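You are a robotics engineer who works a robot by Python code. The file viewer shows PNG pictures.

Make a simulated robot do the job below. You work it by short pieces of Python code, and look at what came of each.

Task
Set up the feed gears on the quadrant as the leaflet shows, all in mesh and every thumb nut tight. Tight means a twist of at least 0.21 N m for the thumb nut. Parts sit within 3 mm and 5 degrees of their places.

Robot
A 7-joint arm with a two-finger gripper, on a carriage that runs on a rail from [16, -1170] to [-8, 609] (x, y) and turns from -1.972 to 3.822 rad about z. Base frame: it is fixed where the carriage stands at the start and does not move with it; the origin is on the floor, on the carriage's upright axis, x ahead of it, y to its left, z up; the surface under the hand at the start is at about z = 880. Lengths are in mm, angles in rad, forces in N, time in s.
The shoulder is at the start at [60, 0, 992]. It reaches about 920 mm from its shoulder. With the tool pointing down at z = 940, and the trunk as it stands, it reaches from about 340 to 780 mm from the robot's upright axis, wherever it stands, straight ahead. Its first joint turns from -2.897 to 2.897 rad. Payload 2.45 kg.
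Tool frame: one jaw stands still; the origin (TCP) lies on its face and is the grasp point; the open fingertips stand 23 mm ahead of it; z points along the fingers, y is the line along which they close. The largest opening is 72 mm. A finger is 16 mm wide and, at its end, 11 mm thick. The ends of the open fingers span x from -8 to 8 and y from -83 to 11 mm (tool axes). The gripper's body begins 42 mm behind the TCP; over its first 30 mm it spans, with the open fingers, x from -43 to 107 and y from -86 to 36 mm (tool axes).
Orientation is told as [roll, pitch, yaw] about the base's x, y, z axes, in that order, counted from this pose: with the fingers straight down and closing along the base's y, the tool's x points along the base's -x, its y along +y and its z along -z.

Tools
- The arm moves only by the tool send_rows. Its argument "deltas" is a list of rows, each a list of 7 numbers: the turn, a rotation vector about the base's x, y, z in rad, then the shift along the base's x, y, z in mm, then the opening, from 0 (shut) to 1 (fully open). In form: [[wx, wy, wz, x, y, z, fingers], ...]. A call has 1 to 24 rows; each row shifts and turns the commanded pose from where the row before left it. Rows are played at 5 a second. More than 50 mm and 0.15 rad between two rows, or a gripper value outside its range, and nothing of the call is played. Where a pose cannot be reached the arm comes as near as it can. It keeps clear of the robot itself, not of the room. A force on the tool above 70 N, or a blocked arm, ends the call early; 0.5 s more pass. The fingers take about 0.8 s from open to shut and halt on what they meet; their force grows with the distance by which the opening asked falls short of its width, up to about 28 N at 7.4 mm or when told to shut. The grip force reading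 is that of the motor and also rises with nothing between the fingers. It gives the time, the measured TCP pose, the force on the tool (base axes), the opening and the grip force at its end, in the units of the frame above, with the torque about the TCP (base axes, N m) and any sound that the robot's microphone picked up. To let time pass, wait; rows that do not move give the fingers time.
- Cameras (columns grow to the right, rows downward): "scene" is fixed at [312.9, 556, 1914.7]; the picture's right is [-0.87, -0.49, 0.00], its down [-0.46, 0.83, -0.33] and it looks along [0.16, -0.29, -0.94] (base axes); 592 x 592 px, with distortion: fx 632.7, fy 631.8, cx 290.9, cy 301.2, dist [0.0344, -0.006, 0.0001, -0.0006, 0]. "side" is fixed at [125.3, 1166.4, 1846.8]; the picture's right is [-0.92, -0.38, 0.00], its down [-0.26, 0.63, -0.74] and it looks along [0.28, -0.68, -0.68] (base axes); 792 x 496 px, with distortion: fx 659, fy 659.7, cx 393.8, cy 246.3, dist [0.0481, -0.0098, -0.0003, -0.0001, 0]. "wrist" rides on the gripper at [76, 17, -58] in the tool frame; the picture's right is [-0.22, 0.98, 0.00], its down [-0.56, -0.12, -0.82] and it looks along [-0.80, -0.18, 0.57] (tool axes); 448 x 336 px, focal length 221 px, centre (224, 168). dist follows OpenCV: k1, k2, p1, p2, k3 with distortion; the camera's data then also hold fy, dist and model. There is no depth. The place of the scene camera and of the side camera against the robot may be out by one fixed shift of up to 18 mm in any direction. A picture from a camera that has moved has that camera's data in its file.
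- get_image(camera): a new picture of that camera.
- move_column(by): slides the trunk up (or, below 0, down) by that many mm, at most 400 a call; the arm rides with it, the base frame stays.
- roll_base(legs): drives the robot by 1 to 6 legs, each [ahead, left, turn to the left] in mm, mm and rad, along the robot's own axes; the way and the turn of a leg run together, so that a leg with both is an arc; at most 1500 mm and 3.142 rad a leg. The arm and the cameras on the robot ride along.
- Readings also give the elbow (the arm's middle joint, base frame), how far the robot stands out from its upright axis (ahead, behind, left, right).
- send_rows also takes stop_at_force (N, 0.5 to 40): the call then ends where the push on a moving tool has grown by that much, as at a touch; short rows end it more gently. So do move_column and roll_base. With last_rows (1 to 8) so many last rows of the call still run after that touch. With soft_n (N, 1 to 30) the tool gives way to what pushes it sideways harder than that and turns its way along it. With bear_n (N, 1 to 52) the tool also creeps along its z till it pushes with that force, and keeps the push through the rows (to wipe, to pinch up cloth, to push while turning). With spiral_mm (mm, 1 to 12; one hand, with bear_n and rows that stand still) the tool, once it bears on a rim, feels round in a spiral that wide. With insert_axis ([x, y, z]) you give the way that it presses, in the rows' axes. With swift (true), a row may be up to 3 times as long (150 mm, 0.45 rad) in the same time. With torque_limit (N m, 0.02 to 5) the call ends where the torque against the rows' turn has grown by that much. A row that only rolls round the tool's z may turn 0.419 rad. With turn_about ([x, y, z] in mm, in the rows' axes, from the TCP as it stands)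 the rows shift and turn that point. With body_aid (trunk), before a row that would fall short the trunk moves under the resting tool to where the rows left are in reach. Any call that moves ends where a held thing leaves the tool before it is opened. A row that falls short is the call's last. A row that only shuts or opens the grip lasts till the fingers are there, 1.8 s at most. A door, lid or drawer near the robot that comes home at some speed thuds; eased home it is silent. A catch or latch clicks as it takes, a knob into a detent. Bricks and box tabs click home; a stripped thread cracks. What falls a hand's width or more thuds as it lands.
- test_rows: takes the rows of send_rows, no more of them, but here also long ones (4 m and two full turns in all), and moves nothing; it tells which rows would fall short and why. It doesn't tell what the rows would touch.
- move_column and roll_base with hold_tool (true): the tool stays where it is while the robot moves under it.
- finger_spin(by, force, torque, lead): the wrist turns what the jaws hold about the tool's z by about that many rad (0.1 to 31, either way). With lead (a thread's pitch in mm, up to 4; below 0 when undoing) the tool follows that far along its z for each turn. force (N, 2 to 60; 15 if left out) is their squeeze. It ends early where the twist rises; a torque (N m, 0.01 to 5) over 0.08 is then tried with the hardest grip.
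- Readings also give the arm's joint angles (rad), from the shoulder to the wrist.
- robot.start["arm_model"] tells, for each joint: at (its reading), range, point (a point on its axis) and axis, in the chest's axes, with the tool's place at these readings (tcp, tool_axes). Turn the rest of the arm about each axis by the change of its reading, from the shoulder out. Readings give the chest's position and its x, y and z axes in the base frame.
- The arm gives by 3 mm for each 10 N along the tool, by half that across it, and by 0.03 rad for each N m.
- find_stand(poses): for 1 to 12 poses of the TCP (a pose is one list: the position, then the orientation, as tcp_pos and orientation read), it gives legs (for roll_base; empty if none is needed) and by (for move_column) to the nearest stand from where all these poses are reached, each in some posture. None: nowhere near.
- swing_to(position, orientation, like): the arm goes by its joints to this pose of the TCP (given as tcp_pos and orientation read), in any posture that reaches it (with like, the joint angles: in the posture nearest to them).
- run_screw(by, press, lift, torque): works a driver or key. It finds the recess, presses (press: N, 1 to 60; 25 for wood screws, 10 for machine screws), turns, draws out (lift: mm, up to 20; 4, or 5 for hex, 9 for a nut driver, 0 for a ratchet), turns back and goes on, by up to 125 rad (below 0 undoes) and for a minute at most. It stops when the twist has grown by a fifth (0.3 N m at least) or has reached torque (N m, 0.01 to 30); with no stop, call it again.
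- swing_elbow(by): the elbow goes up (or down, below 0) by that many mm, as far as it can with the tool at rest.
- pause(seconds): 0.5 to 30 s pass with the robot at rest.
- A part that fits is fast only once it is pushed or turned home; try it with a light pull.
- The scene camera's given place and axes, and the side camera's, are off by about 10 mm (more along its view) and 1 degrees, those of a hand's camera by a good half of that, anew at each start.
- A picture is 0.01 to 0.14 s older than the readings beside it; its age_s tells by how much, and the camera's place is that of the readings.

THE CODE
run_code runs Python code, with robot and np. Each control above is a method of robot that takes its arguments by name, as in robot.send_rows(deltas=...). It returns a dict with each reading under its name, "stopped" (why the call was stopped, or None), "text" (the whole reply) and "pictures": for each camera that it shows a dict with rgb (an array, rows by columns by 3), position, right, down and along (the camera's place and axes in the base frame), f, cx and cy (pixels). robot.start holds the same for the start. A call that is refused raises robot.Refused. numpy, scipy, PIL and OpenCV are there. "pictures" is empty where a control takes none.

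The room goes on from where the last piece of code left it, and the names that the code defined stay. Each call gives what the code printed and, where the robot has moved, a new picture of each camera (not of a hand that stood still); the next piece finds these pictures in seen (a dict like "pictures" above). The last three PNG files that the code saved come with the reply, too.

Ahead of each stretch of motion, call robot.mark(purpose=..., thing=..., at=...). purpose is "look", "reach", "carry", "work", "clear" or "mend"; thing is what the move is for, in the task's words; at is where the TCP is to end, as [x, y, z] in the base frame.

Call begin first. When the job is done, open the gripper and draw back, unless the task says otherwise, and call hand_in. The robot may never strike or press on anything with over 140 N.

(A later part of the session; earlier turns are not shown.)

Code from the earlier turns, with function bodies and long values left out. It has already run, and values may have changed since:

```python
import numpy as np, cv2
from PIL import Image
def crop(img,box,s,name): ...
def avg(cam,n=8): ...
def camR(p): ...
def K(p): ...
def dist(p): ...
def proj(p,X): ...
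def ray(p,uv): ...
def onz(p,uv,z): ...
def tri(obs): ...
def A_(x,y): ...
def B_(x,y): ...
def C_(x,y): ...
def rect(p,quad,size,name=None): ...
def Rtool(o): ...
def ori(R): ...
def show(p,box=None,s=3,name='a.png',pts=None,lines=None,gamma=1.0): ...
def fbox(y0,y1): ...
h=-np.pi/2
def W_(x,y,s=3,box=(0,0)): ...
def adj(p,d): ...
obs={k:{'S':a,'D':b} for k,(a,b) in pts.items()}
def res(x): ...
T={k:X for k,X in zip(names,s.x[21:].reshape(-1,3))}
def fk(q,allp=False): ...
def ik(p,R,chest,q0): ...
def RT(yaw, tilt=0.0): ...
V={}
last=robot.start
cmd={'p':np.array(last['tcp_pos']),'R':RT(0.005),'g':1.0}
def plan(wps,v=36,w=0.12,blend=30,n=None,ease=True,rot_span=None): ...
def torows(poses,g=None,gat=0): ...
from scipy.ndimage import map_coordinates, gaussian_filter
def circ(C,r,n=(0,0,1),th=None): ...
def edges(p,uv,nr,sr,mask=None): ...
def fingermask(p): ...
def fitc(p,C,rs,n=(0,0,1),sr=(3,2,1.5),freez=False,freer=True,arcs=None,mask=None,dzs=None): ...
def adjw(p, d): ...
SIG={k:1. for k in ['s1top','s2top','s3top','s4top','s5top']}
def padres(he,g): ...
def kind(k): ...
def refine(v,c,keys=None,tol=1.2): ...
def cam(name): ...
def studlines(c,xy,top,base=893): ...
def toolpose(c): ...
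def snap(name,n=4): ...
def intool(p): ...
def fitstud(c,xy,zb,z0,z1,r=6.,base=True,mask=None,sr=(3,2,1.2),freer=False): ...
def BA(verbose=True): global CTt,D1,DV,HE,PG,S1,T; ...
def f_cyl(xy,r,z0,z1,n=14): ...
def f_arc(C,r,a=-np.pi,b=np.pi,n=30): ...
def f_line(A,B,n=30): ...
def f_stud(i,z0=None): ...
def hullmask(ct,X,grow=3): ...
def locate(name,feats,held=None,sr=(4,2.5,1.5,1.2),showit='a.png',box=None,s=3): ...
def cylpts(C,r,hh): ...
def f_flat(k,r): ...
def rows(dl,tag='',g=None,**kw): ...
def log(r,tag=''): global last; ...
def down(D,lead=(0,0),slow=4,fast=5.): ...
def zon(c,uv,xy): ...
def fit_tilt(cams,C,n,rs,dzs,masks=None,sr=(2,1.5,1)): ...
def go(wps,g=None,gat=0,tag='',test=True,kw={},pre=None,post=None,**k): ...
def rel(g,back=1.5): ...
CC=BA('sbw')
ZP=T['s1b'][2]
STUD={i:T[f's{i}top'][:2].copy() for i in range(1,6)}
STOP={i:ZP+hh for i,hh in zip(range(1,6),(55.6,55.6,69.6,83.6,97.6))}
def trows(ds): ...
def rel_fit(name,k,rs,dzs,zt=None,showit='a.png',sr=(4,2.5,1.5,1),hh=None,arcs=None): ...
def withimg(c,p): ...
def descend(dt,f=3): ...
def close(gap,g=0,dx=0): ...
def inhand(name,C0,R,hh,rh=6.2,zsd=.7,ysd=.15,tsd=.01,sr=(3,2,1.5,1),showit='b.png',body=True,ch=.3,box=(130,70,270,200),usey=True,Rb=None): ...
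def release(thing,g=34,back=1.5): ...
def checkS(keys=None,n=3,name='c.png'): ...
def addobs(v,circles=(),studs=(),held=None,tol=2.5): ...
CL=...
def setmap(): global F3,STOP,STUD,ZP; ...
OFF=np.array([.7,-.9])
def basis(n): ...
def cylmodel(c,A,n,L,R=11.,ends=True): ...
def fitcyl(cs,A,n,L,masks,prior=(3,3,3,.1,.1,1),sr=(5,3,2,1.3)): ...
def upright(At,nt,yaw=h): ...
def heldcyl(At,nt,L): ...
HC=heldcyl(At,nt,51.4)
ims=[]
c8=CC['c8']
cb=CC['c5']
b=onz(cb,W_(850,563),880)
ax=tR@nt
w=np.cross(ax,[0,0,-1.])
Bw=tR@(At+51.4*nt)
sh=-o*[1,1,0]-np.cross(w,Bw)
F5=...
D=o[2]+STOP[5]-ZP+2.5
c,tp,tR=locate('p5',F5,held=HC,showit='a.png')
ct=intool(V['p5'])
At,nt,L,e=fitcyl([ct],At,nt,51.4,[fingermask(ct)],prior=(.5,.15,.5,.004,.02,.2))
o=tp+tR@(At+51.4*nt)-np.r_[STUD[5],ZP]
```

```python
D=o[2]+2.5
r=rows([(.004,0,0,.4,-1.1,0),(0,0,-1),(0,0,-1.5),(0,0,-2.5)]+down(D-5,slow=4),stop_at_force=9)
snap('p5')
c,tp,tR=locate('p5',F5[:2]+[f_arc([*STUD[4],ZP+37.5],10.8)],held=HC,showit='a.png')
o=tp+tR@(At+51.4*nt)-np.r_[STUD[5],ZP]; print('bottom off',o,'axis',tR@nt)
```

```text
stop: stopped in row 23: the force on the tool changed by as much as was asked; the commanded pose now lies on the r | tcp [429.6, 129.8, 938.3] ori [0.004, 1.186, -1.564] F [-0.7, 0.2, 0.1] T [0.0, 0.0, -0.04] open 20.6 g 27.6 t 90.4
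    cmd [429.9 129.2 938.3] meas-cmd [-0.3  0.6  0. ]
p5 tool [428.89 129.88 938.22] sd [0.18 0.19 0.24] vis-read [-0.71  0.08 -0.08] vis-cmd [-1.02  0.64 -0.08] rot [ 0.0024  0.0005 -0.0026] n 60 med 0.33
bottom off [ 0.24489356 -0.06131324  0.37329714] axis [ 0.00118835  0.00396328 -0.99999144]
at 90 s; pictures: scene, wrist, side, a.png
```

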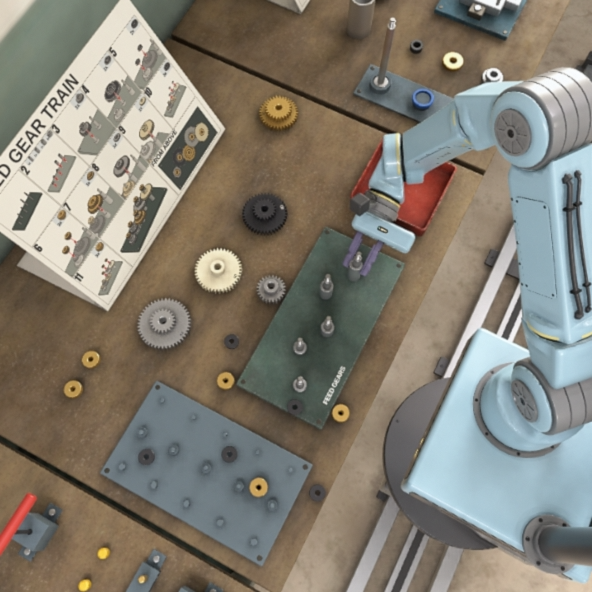

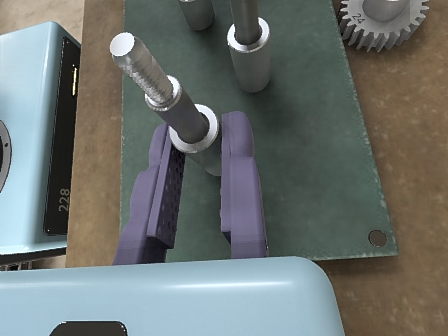

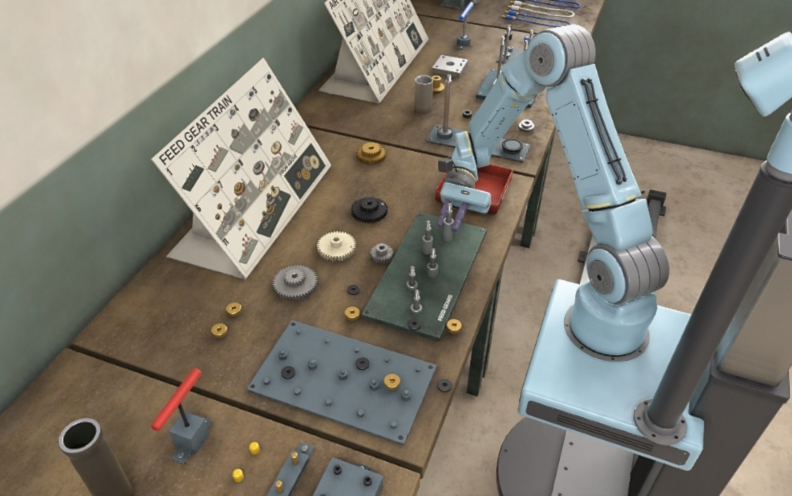

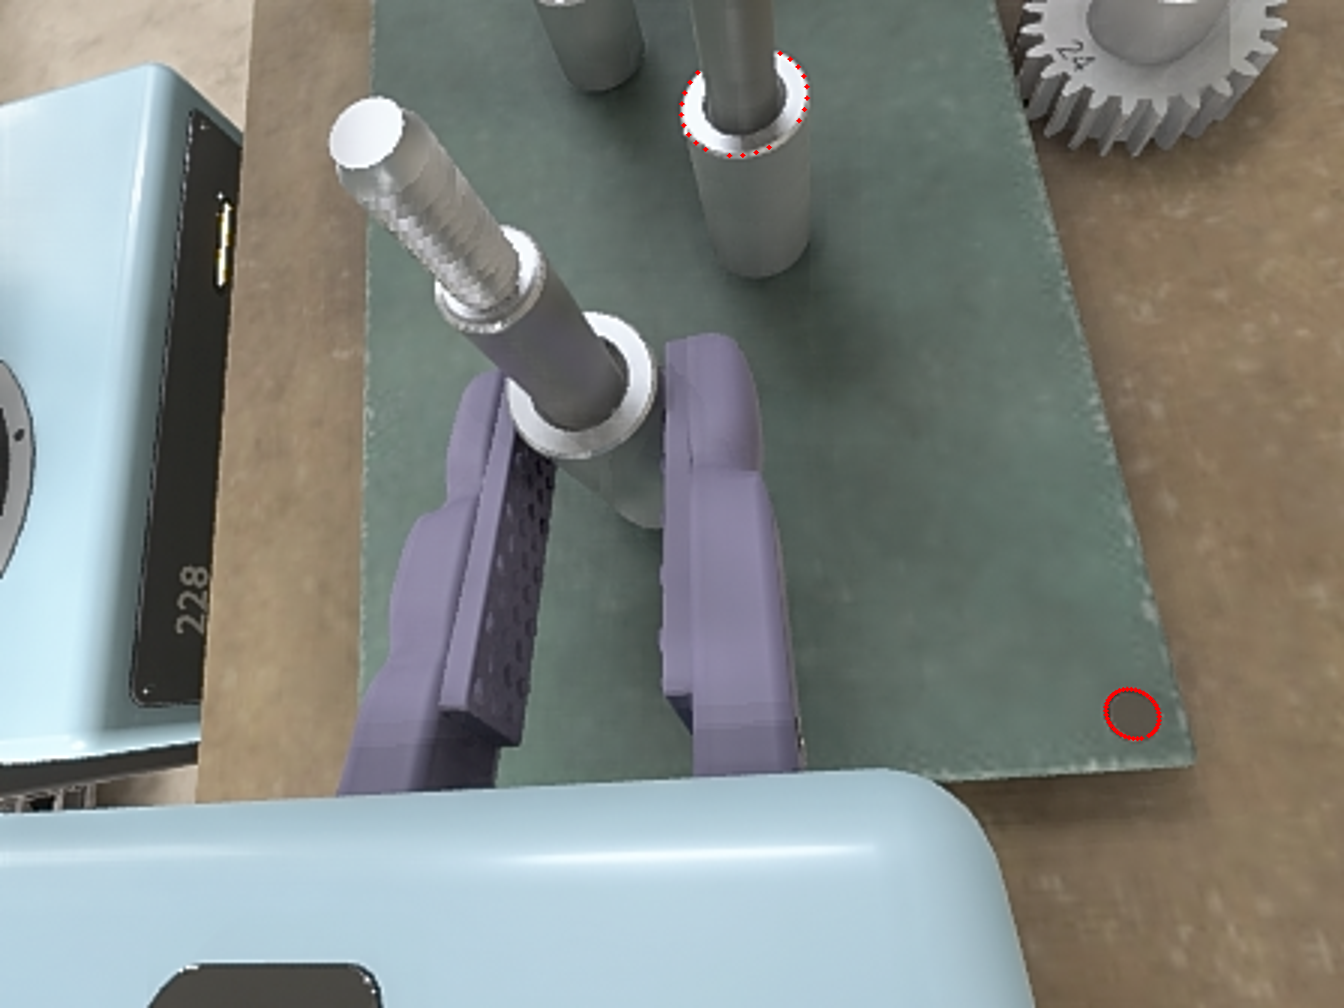

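```python
r=release('longest spacer',g=38)
G=np.r_[T['gsmall'][0]+15.5+OFF[0],T['gsmall'][1]+OFF[1],917]
robot.mark(purpose='reach',thing='small grey gear',at=G.round(1).tolist())
r=go([((434,92,965),None),((505,120,1035),RT(h,.62)),(G+[0,-6,85],RT(h)),(G+[0,0,29],None)],blend=35,post=1)
snap('h7')
def gear_outline(N,m=2.,pa=np.radians(20),nfl=3,bl=0.):
    """points (r,theta) and tangents on the flanks and tips of all teeth, phase 0 = tooth on +x"""
    rp=N*m/2;rb=rp*np.cos(pa);inv=lambda a:np.tan(a)-a
    def half(r): return (np.pi/2-bl/m/2)/N+inv(pa)-inv(np.arccos(np.minimum(rb/r,1)))
    rs=np.linspace(rp-.7*m,rp+.7*m,nfl);P=[];Tg=[]
    for k in range(N):
        for sg in(-1,1):
            for r in rs:
                t=2*np.pi*k/N+sg*half(r);t2=2*np.pi*k/N+sg*half(r+.05);p=r*np.array([np.cos(t),np.sin(t)]);q=(r+.05)*np.array([np.cos(t2),np.sin(t2)]);P.append(p);Tg.append((q-p)/np.linalg.norm(q-p))
    return np.array(P),np.array(Tg)
def gear_poly(N,m=2.,pa=np.radians(20)):
    rp=N*m/2;rb=rp*np.cos(pa);inv=lambda a:np.tan(a)-a
    half=lambda r:(np.pi/2)/N+inv(pa)-inv(np.arccos(np.minimum(rb/r,1)))
    rs=np.linspace(rp-1.25*m,rp+m,5);o=[]
    for k in range(N):
        o+=[(r,2*np.pi*k/N-half(r)) for r in rs]+[(r,2*np.pi*k/N+half(r)) for r in rs[::-1]]
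    o=np.array(o+o[:1]);return np.c_[o[:,0]*np.cos(o[:,1]),o[:,0]*np.sin(o[:,1])]
def rot2(a): return np.array([[np.cos(a),-np.sin(a)],[np.sin(a),np.cos(a)]])
def gearline(C,N,ph): q=gear_poly(N)@rot2(ph).T+C[:2]; return np.c_[q,np.full(len(q),C[2])]
c,tp,tR=locate('h7',[f_flat('gsmall',6.2),f_flat('gblack',5.9),f_flat('gwhite',6),f_flat('q4',4)],showit=None)
g=T['gsmall']
_=show(c,box=(110,30,330,200),s=6,gamma=.8,lines=[proj(c,circ(g,12.5)),proj(c,circ(g-[0,0,13],12.5)),proj(c,circ(g-[0,0,13],26)),proj(c,circ(g-[0,0,25],26))])
```

```text
stop: None | tcp [431.9, 129.8, 938.6] ori [0.004, 1.186, -1.564] F [-0.6, -0.1, -0.1] T [0.0, -0.01, 0.05] open 37.4 g 0.1 t 91.5
    cmd [431.4 129.2 939.3] meas-cmd [ 0.5  0.6 -0.7]
 stop: None | tcp [554.1, 233.2, 945.1] ori [0.0, 0.003, -1.572] F [-1.2, 0.1, 0.5] T [0.02, 0.01, -0.02] open 37.4 g 0.2 t 95.0
    cmd [551.  234.3 946. ] meas-cmd [ 3.1 -1.1 -0.9]
    q [-0.117, 0.527, -0.073, 1.808, -0.194, 0.942, 1.344] trunk [-475.0, 115.0]
h7 tool [551.61 234.25 944.5 ] sd [0.17 0.12 0.17] vis-read [-2.49  1.05 -0.6 ] vis-cmd [ 0.59 -0.06 -1.5 ] rot [ 0.0025 -0.0003 -0.0005] n 149 med 0.18
at 95 s; pictures: scene, wrist, side, a.png
```

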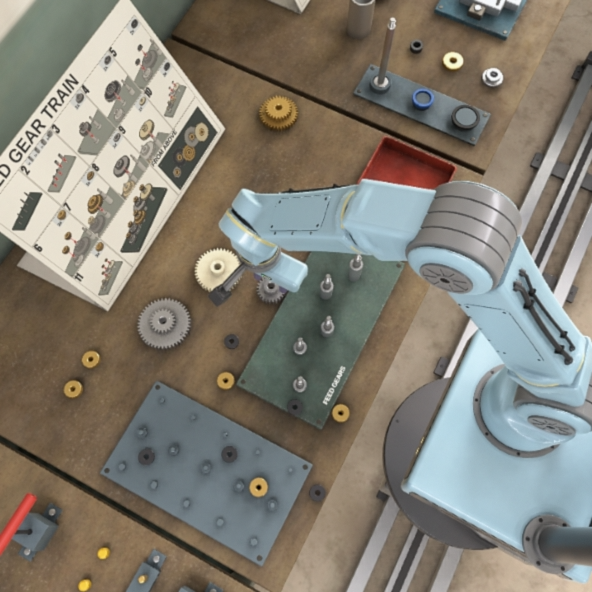

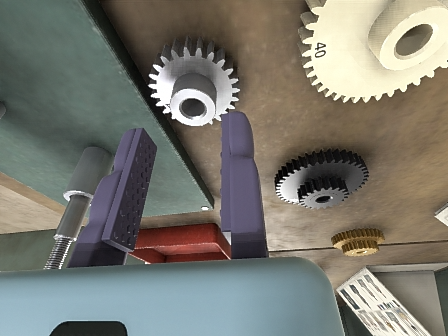

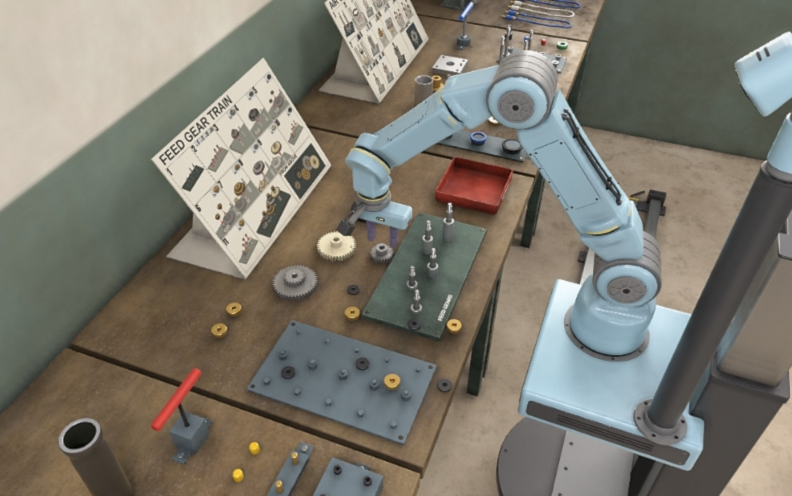

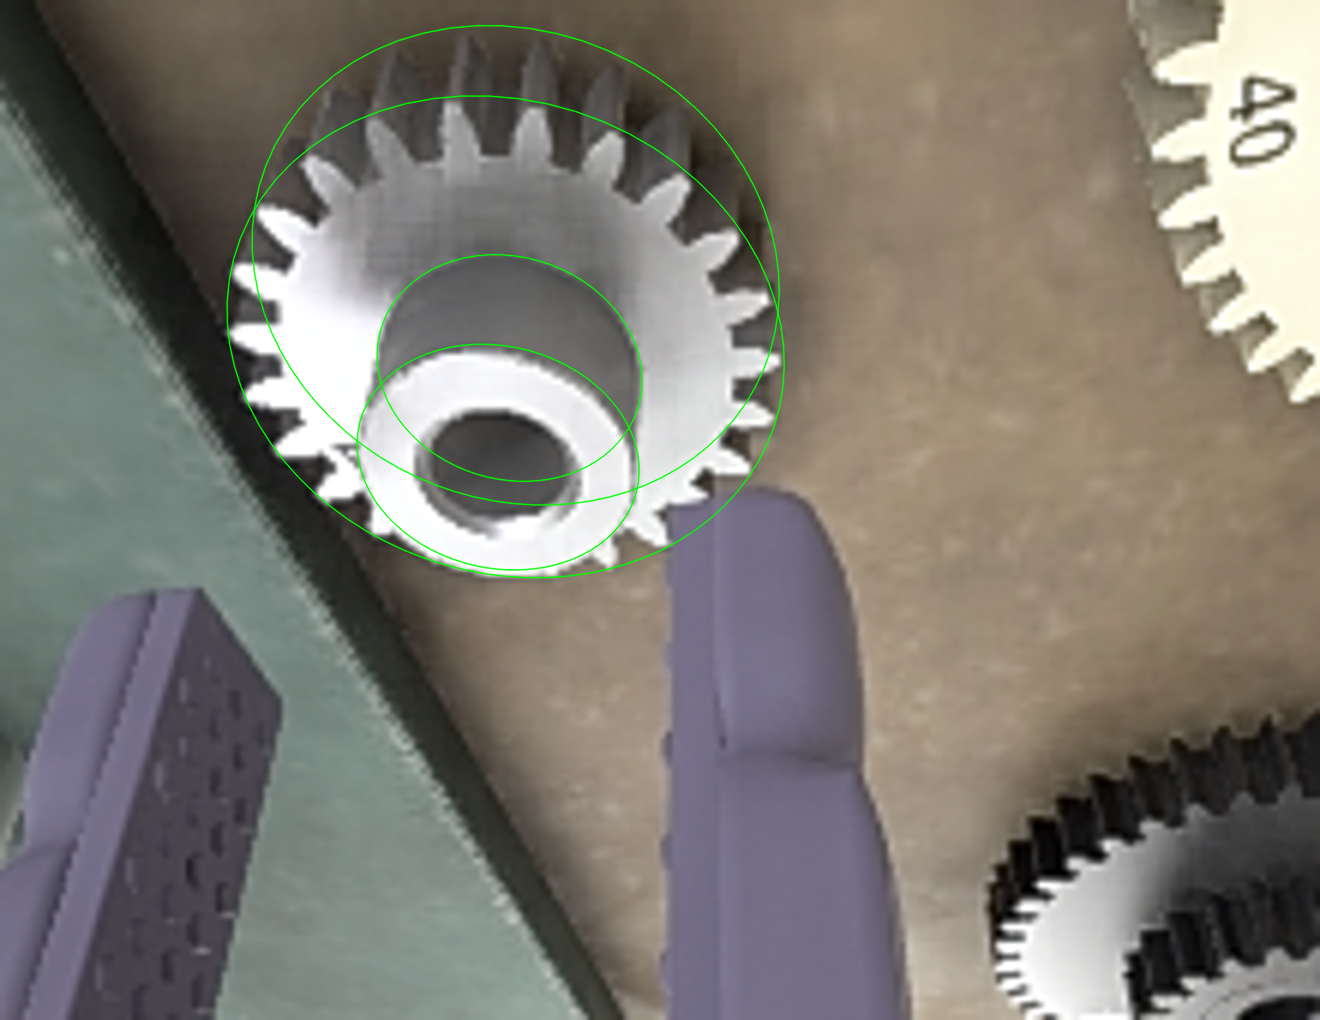

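```python
C,rr,e,E=fitc(c,[g[0],g[1],906.],[12.2,6.2],dzs=[-.2,-.5],sr=(2,1.5,1),arcs=[(20,200),None]); Ct=tR.T@(C-tp); print(C,rr,Ct)
r=descend((Ct[0],Ct[1]+15.3,Ct[2]-11.2)); assert not r['stopped']
snap('t6'); Ci,ni=inhand('t6',[0,-15.3,11.2],12.4,14,usey=False,zsd=1,sr=(5,3,2,1.5,1),showit='c.png')
assert abs(Ci[0])<2.5 and -19<Ci[1]<-12
r=close(-Ci[1]-12.4); assert 22<r['opening']<26
snap('g6'); Hs,nh=inhand('g6',Ci,12.4,14,showit=None); assert np.abs(Hs-Ci)[[0,2]].max()<1.5
tgt=np.r_[STUD[1]-(RT(h)@Hs)[:2]+OFF+[.5,0],STOP[1]+Hs[2]+26+7]
robot.mark(purpose='carry',thing='small grey gear',at=[tgt[0],tgt[1],ZP+9.5+Hs[2]+26])
r=go([(cmd['p']+[0,10,105],None),(tgt+[14,0,24],RT(h)),(tgt,None)],blend=32,post=1)
snap('c11'); Hs,nh=inhand('c11',Hs,12.4,14)
def gearpts(Hs,R1,R2=12.5): return np.r_[cylpts(Hs,R2,14),cylpts(Hs+[0,0,14],R1,12)]
def f_spacer(i): 
    hh={1:9.5,2:9.5,3:23.5,4:37.5,5:51.5}[i]; return [f_arc([*STUD[i],ZP+.3],11,-1.2,1.2,20),f_arc([*STUD[i],ZP+hh-.4],11,-1.5,1.5,24)]
c,tp,tR=locate('c11',f_spacer(1)+f_spacer(2)+f_stud(2,ZP+18)+f_stud(4,ZP+48)+[f_flat('nutD',14),f_flat('q2',4.1),f_flat('wA',13),f_flat('wA',4.2),f_flat('wB',12.6)],held=gearpts(Hs,26))
print((tp+tR@(Hs+26*nh))-np.r_[STUD[1],STOP[1]])
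```

```text
[534.84819591 235.41766782 906.        ] [12.01050976  6.20765712] [  1.06114825 -16.77399274  38.50301729]
 stop: None | tcp [551.1, 235.6, 918.5] ori [-0.002, 0.003, -1.572] F [0.9, 0.6, 0.0] T [-0.01, -0.02, 0.0] open 37.4 g 0.0 t 96.7
    cmd [549.5 235.4 918.7] meas-cmd [ 1.6  0.2 -0.2]
in hand [ -0.35 -14.41  11.03] [-0.006 -0.     1.   ] dr [0.08 0.25] med 0.25 83
 stop: None | tcp [548.8, 235.7, 918.8] ori [0.0, 0.003, -1.572] F [-0.8, -0.8, 1.5] T [-0.07, -0.06, 0.03] open 24.4 g 27.6 t 97.4
    ['mean force: [-0.1, -0.75, 1.05]']
    cmd [547.5 235.4 918.7] meas-cmd [1.3 0.3 0.1]
in hand [ -1.22 -12.32  11.99] [ 0. -0.  1.] dr [-0.06 -0.02] med 0.13 80
 stop: None | tcp [425.1, 363.7, 996.1] ori [0.0, 0.003, -1.572] F [0.2, 0.3, -2.2] T [-0.02, -0.02, 0.01] open 24.4 g 27.8 t 99.8
    cmd [421.1 363.8 994.7] meas-cmd [ 4.  -0.1  1.4]
    q [-0.445, 0.264, -0.037, 2.072, -0.23, 0.939, 1.726] trunk [-475.0, 115.0]
in hand [ -1.46 -12.36  12.24] [ 0.002 -0.     1.   ] dr [-0.01  0.01] med 0.11 82
c11 tool [423.68 364.32 995.19] sd [0.22 0.19 0.14] vis-read [-1.42  0.62 -0.91] vis-cmd [2.55 0.56 0.51] rot [ 0.0031 -0.0006 -0.0004] n 267 med 0.29
[ 3.72730691 -0.40177271  7.25389475]
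at 100 s; pictures: scene, wrist, side, c.png, b.png, a.png
```

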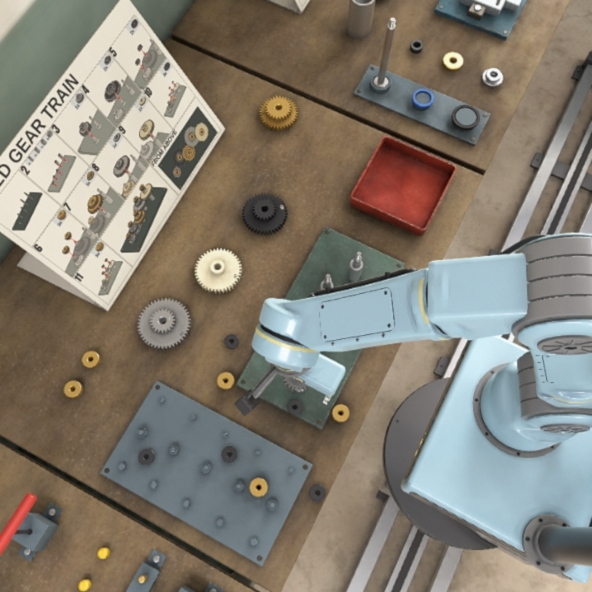

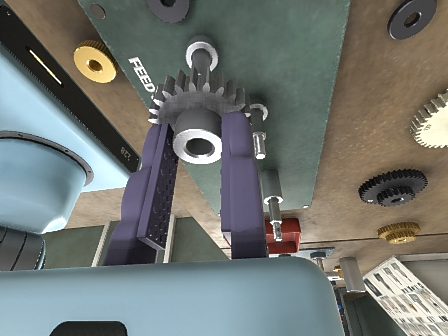

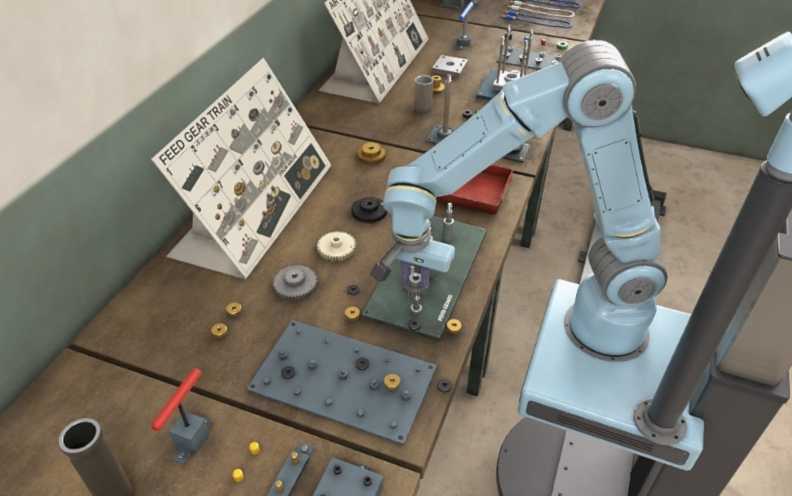

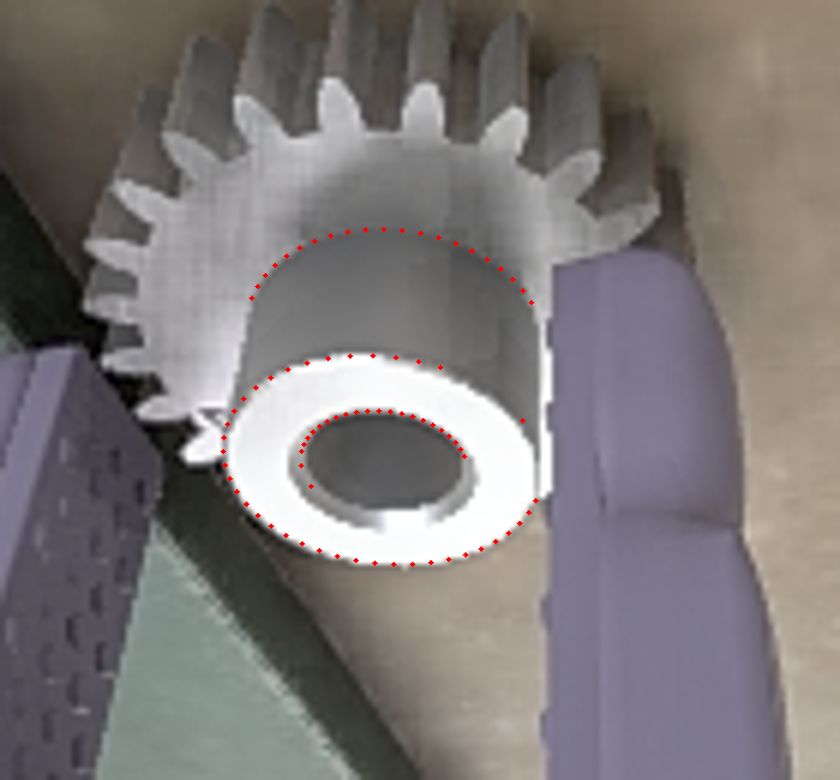

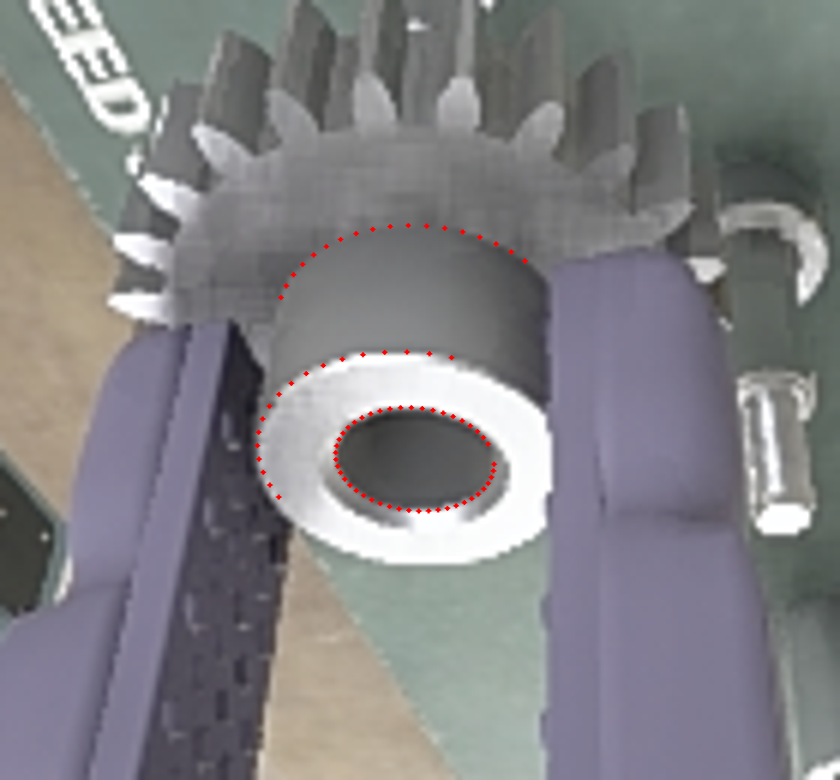

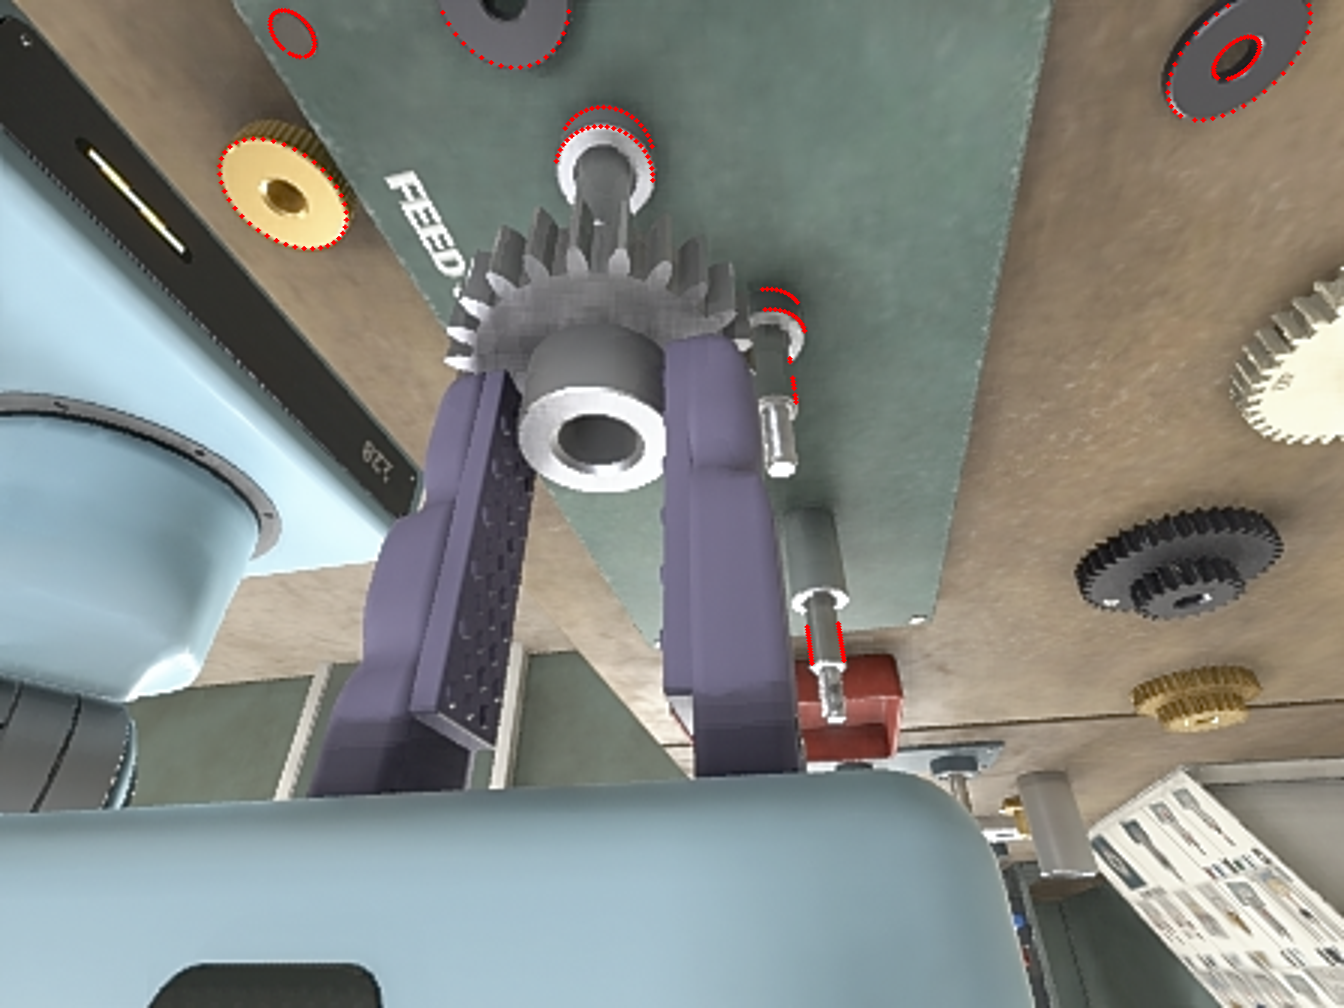

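```python
def seat(i,hh,feats,held,zend,name,first=.7,f=8,box=(100,20,330,270)):
    """held part (top centre Hs, height hh) from the hover over stud i down to zend"""
    o=(tp_[0]+tp_[1]@(Hs+hh*nh))-np.r_[STUD[i],STOP[i]]; D=o[2]+15.5
    r=rows([(-o[0]*first,-o[1]*first,-2)]+[(0,0,-(D-2)/5)]*5,stop_at_force=6)
    snap(name+'a'); c,tp,tR=locate(name+'a',feats,held=held,showit=None)
    o=(tp+tR@(Hs+hh*nh))-np.r_[STUD[i],zend]; print('over thread',o.round(2))
    if r['stopped'] or np.linalg.norm(o[:2])>2.6: return r,o
    k=.8 if np.linalg.norm(o[:2])>.3 else 0
    r=rows([(-o[0]*k,-o[1]*k,-.5),(0,0,-1.5),(0,0,-1.5),(0,0,-2),(0,0,-2.5)]+down(o[2]+2.5-8,slow=5),stop_at_force=f)
    snap(name+'b'); c,tp,tR=locate(name+'b',feats,held=held,showit=None); tp_[:]=[tp,tR]
    o=(tp+tR@(Hs+hh*nh))-np.r_[STUD[i],zend]; print('end',o.round(2)); show(V[name+'b'],box=box,s=4,gamma=.8)
    return r,o
tp_=[tp,tR]
FE1=f_spacer(2)+f_stud(2,ZP+18)+f_stud(4,ZP+48)+[f_flat('nutD',14),f_flat('q2',4.1),f_flat('wA',13),f_flat('wA',4.2),f_flat('wB',12.6),f_flat('wB',4.3)]
r,o=seat(1,26,FE1,gearpts(Hs,26),ZP+9.5,'s6',first=.75)
```

```text
stop: None | tcp [418.4, 363.8, 971.6] ori [0.0, 0.003, -1.572] F [-0.8, 0.0, -1.9] T [-0.04, -0.01, -0.01] open 24.4 g 28.2 t 101.5
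    cmd [418.3 364.1 971.9] meas-cmd [ 0.1 -0.3 -0.3]
s6a tool [418.17 364.49 971.72] sd [0.18 0.16 0.14] vis-read [-0.23  0.69  0.12] vis-cmd [-0.17  0.42 -0.2 ] rot [ 0.0048 -0.0009  0.0001] n 264 med 0.32
over thread [-1.78 -0.18 29.88]
 stop: None | tcp [421.0, 363.5, 943.0] ori [0.0, 0.003, -1.572] F [1.0, -0.2, 4.2] T [-0.02, 0.09, 0.05] open 24.4 g 27.8 t 104.5
    cmd [419.8 364.2 939.5] meas-cmd [ 1.2 -0.7  3.5]
s6b tool [419.72 364.58 941.72] sd [0.15 0.13 0.16] vis-read [-1.28  1.08 -1.28] vis-cmd [-0.04  0.37  2.18] rot [0.0046 0.0009 0.0001] n 194 med 0.29
end [-0.29 -0.09 -0.09]
at 105 s; pictures: scene, wrist, side, a.png
```

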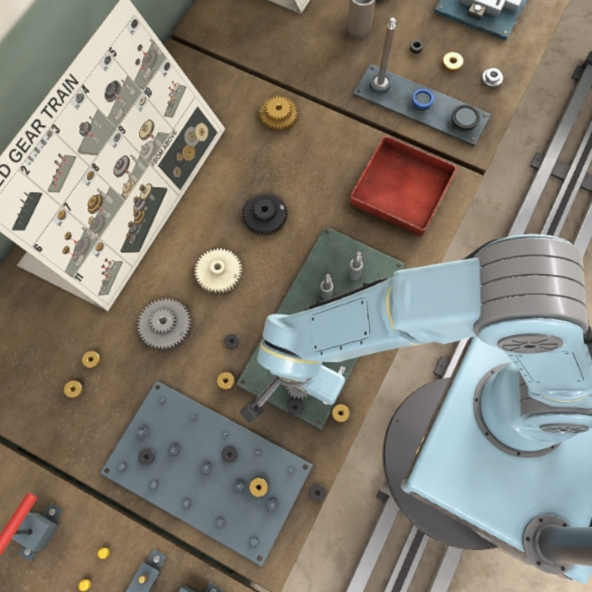

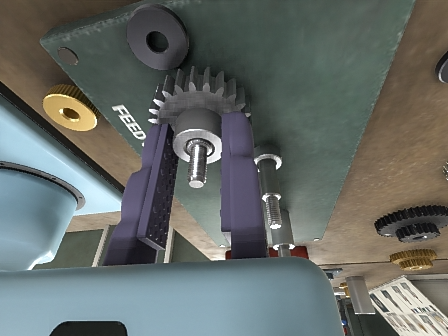

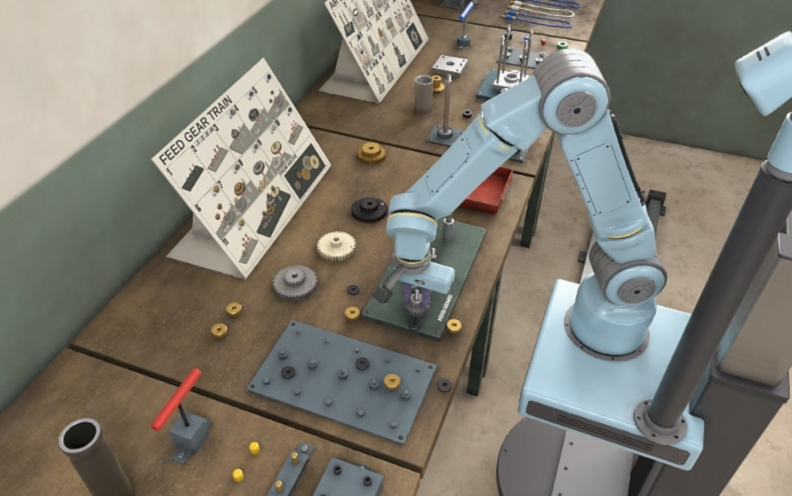

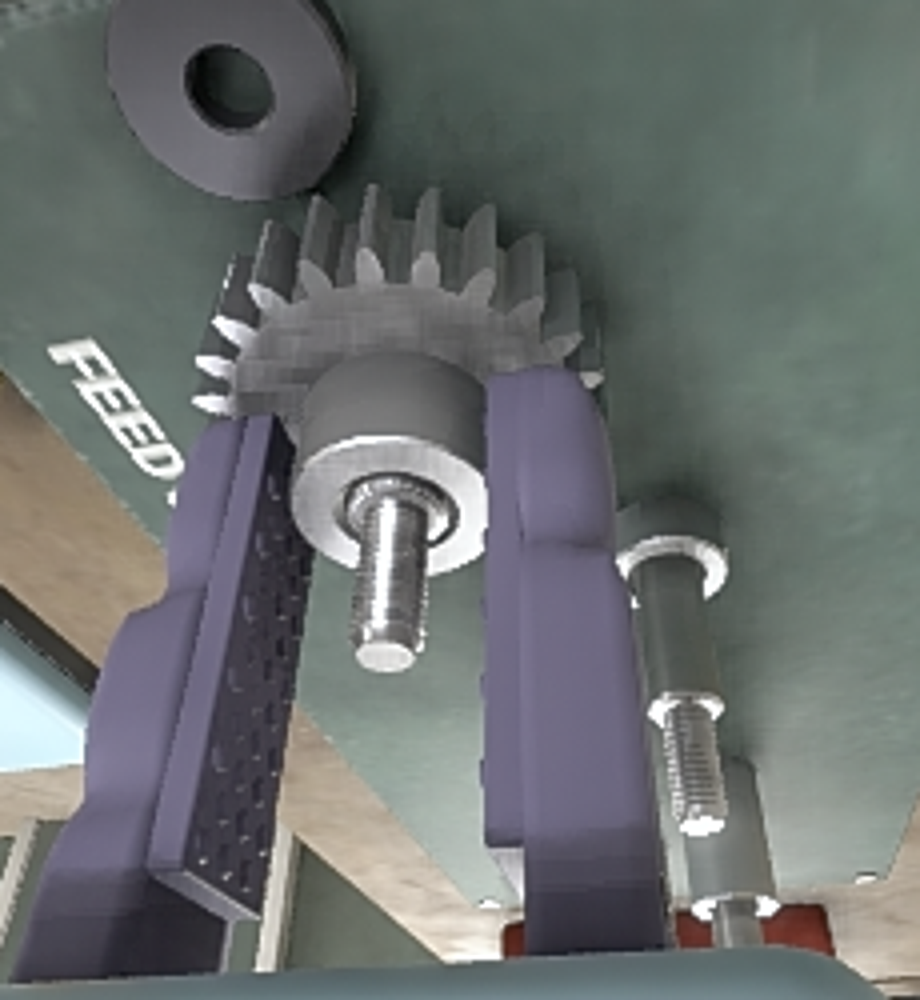

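```python
def tooth_pts(N,bl=.7,add=1.7,ded=2.4):
    rp=N*1.;pa=np.radians(20);rb=rp*np.cos(pa);inv=lambda a:np.tan(a)-a
    half=lambda r:(np.pi/2-bl/2)/N+inv(pa)-inv(np.arccos(np.minimum(rb/r,1)))
    P=[];Nn=[]
    for sg in(-1,1):
        for r in np.linspace(rp-1.6,rp+add-.3,5):
            t=sg*half(r);t2=sg*half(r+.05);p=r*np.array([np.cos(t),np.sin(t)]);q=(r+.05)*np.array([np.cos(t2),np.sin(t2)]);d=(q-p)/np.linalg.norm(q-p);P.append(p);Nn.append(sg*np.array([-d[1],d[0]]))
    P.append([rp+add,0]);Nn.append([1,0])
    for dt in(-.12,0,.12):
        t=np.pi/N*(1+2*dt);u=np.array([np.cos(t),np.sin(t)]);P.append((rp-ded)*u);Nn.append(u)
    P=np.array(P);Nn=np.array(Nn,float)
    return np.concatenate([P@rot2(2*np.pi*k/N).T for k in range(N)]),np.concatenate([Nn@rot2(2*np.pi*k/N).T for k in range(N)])
def phase(c,C,N,mask=None,sign=0,arc=None,bl=.7,name=None,refine_c=True,s=7,gamma=.7,**kw):
    """tooth phase (angle of a tooth about +z of the frame that c is in)"""
    P,Nn=tooth_pts(N,bl,**kw);L=np.log(c['f32'].mean(2)+8);C=np.array(C,float)
    def score(ph,dx=0,dy=0,ret=False):
        R=rot2(ph);p=P@R.T;n=Nn@R.T;X=np.c_[p+C[:2]+[dx,dy],np.full(len(p),C[2])];n3=np.c_[n,0*n[:,0]]
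        u=proj(c,X);a=proj(c,X-.3*n3);b=proj(c,X+.3*n3)
        ok=(u[:,0]>2)&(u[:,1]>2)&(u[:,0]<L.shape[1]-3)&(u[:,1]<L.shape[0]-3)
        if mask is not None: ok&=~mask[np.clip(u[:,1].astype(int),0,L.shape[0]-1),np.clip(u[:,0].astype(int),0,L.shape[1]-1)]
        if arc is not None: ok&=np.abs((np.arctan2(p[:,1],p[:,0])-arc[0]+np.pi)%(2*np.pi)-np.pi)<arc[1]
        d=(map_coordinates(L,[a[ok,1],a[ok,0]],order=1)-map_coordinates(L,[b[ok,1],b[ok,0]],order=1))
        if ret: return u[ok]
        return np.mean(np.sqrt(np.abs(d)+1e-3)) if sign==0 else np.mean(np.tanh(sign*d*4))
    phs=np.linspace(0,2*np.pi/N,40,endpoint=False);sc=np.array([score(p) for p in phs]);ph=phs[sc.argmax()];dx=dy=0
    if refine_c:
        from scipy.optimize import minimize
        o=minimize(lambda x:-score(ph+x[0]/N,x[1],x[2])+.004*(x[1]**2+x[2]**2),np.zeros(3),method='Nelder-Mead',options=dict(initial_simplex=np.r_[np.zeros((1,3)),np.eye(3)*.3],xatol=.01,fatol=1e-4));ph+=o.x[0]/N;dx,dy=o.x[1:]
    print('N',N,'phase deg',np.degrees(ph).round(2),'of',360/N,'shift',np.round([dx,dy],2),'score',round(score(ph,dx,dy),3),'range',sc.min().round(3),sc.max().round(3))
    if name:
        u=score(ph,dx,dy,True);bx=(u[:,0].min()-6,u[:,1].min()-10,u[:,0].max()+6,u[:,1].max()+8);s=min(12,1300/(bx[2]-bx[0]))
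        im=show(c,box=bx,s=s,name=None,gamma=gamma);bx=[int(round(b)) for b in bx]
        for q in np.round((u+.5-bx[:2])*s-.5).astype(int): cv2.circle(im,tuple(int(v) for v in q),1,(255,0,0),-1)
        Image.fromarray(im).save(name)
    return ph
c=CC['s6b'];m=fingermask(c)
for bl in (.3,.7,1.1): phase(c,np.r_[STUD[1],ZP+9.5+12],24,mask=m,sign=1,arc=(np.pi/2,1.5),bl=bl)
PH1=phase(c,np.r_[STUD[1],ZP+9.5+12],24,mask=m,sign=1,arc=(np.pi/2,1.5),name='a.png')
c=CC['c7'];gb=T['gblack']
pb1=phase(c,[gb[0],gb[1],906],20,sign=1,name='b.png',gamma=.5)
pb2=phase(c,[gb[0],gb[1],892],40,sign=1,name='c.png',gamma=.5)
```

```text
N 24 phase deg 7.05 of 15.0 shift [-0.3  -0.55] score 0.906 range -0.345 0.648
N 24 phase deg 7.22 of 15.0 shift [-0.27 -0.51] score 0.902 range -0.341 0.634
N 24 phase deg 7.23 of 15.0 shift [-0.28 -0.47] score 0.848 range -0.334 0.577
N 24 phase deg 7.22 of 15.0 shift [-0.27 -0.51] score 0.902 range -0.341 0.634
N 20 phase deg 10.22 of 18.0 shift [ 0.57 -0.23] score 0.606 range -0.323 0.525
N 40 phase deg 0.11 of 9.0 shift [ 0.02 -0.71] score 0.394 range -0.146 0.273
at 105 s; pictures: a.png, b.png, c.png
```

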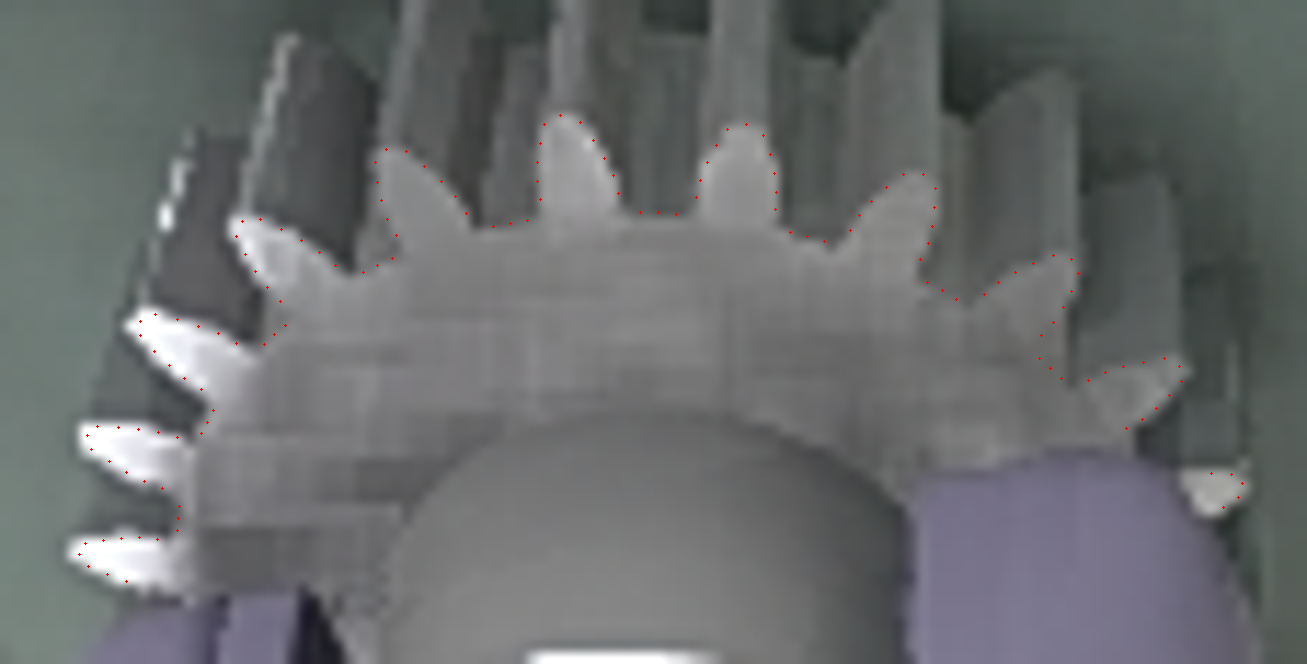

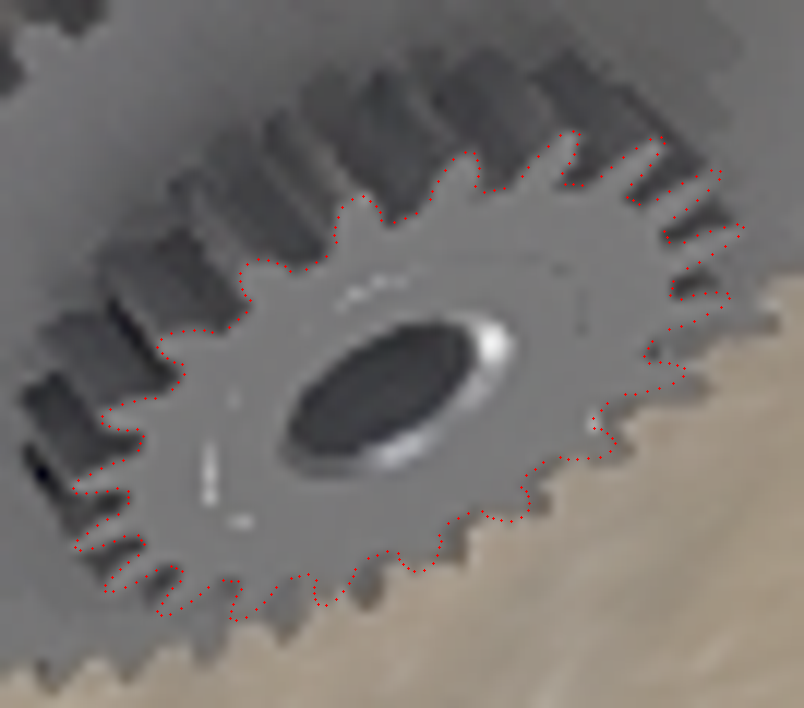

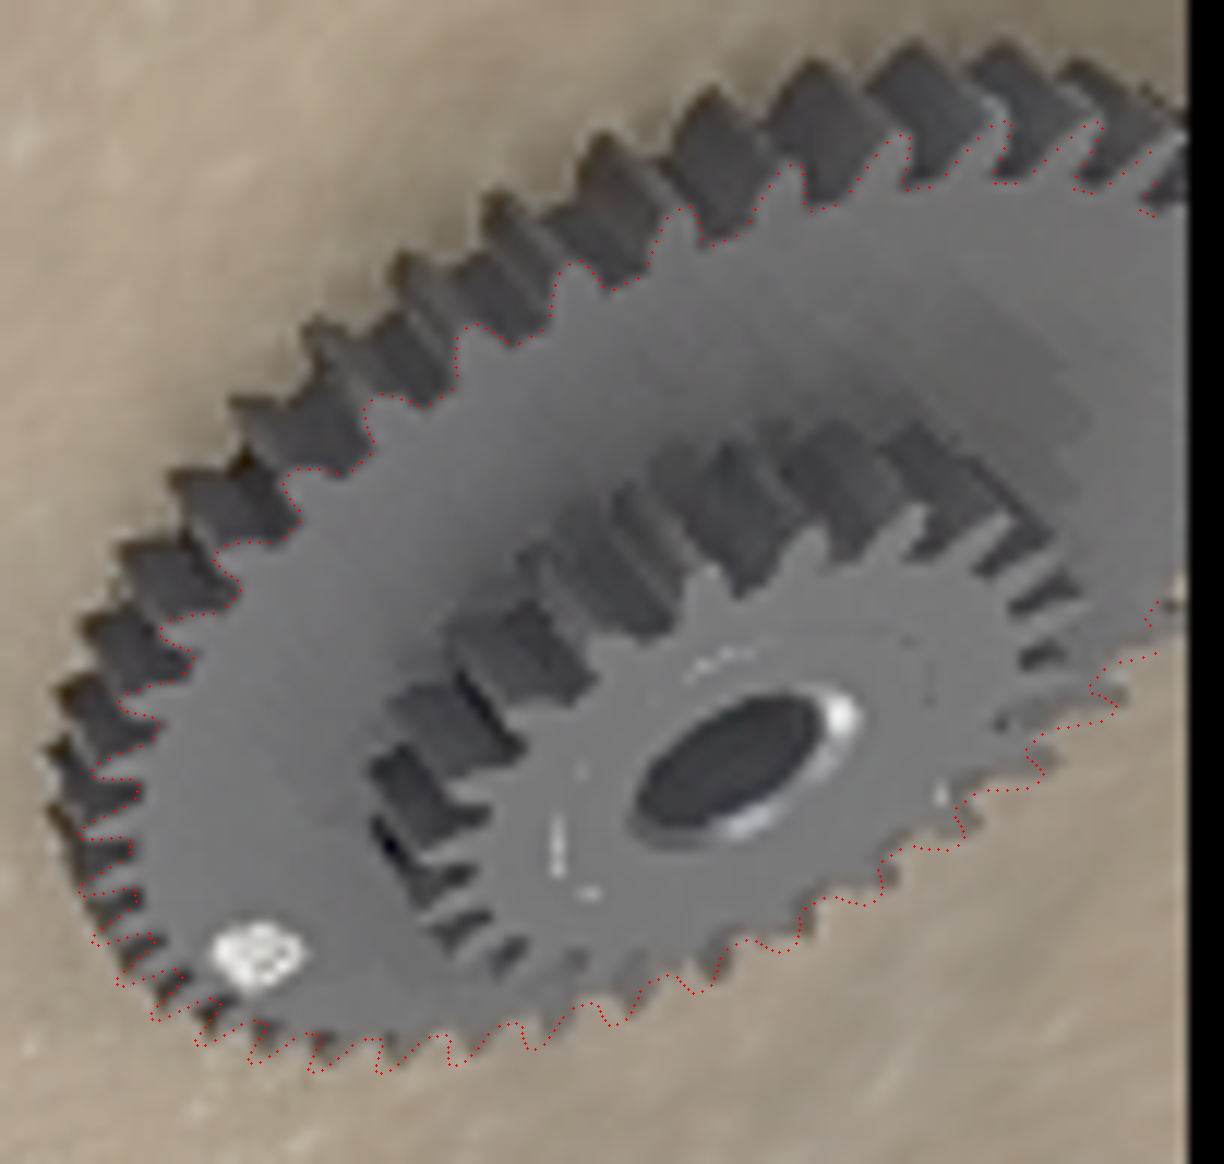

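```python
robot.mark(purpose='clear',thing='small grey gear',at=(cmd['p']+[1.5,0,3]).round(1).tolist())
r=rows([[0,0,0,0,0,1.5,56/72],[0,0,0,1.5,0,1.5,56/72]])
yb=h+(pb1-np.pi/20); print(np.degrees(yb-h))
G=np.r_[T['gblack'][:2]+(RT(yb)@[0,24.5,0])[:2]+[-.5,-.5],917]
robot.mark(purpose='reach',thing='black gear',at=G.round(1).tolist())
r=go([(np.r_[cmd['p'][:2],1015],None),(G+[-8,8,85],RT(yb)),(G+[0,0,29],None)],blend=30)
snap('h8'); c=cam('h8'); tp,tR=toolpose(c); m=fingermask(c)
C,rr,e,E=fitc(c,np.r_[T['gblack'][:2],906.],[6.2],dzs=[-.5],sr=(5,3,1.5,1)); Ct=tR.T@(C-tp); print(C,rr,Ct,tp-cmd['p'],tp-last['tcp_pos'])
pb1=phase(c,C,20,mask=m,sign=1,name='b.png',gamma=.5); pb2=phase(c,C-[0,0,14],40,mask=m,sign=1,arc=(np.pi/2,1.6),name='c.png',gamma=.5)
```

```text
stop: None | tcp [421.1, 364.0, 942.5] ori [0.0, 0.003, -1.572] F [-0.8, -0.2, 0.9] T [0.0, 0.0, -0.03] open 56.4 g 0.0 t 105.1
    cmd [421.3 364.2 942.5] meas-cmd [-0.2 -0.2 -0. ]
1.2211056260073887
 stop: None | tcp [642.1, 109.5, 945.3] ori [-0.002, -0.001, -1.555] F [0.1, 0.1, 0.6] T [-0.02, 0.0, 0.0] open 56.4 g 0.0 t 108.4
    cmd [641.7 110.3 946. ] meas-cmd [ 0.4 -0.8 -0.7]
    q [0.094, 0.731, -0.105, 1.414, -0.241, 1.176, 1.021] trunk [-475.0, 115.0]
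[617.77841571 110.37031403 906.        ] [7.32513415] [  0.13467709 -22.21609445  37.47324837] [-1.75948961  0.32743353 -2.51898918] [-2.12011418  1.16337917 -1.81898918]
N 20 phase deg 10.41 of 18.0 shift [0.21 0.62] score 0.596 range -0.23 0.381
N 40 phase deg 1.15 of 9.0 shift [0.33 0.33] score 0.902 range -0.28 0.749
at 108 s; pictures: scene, wrist, side, b.png, c.png
```

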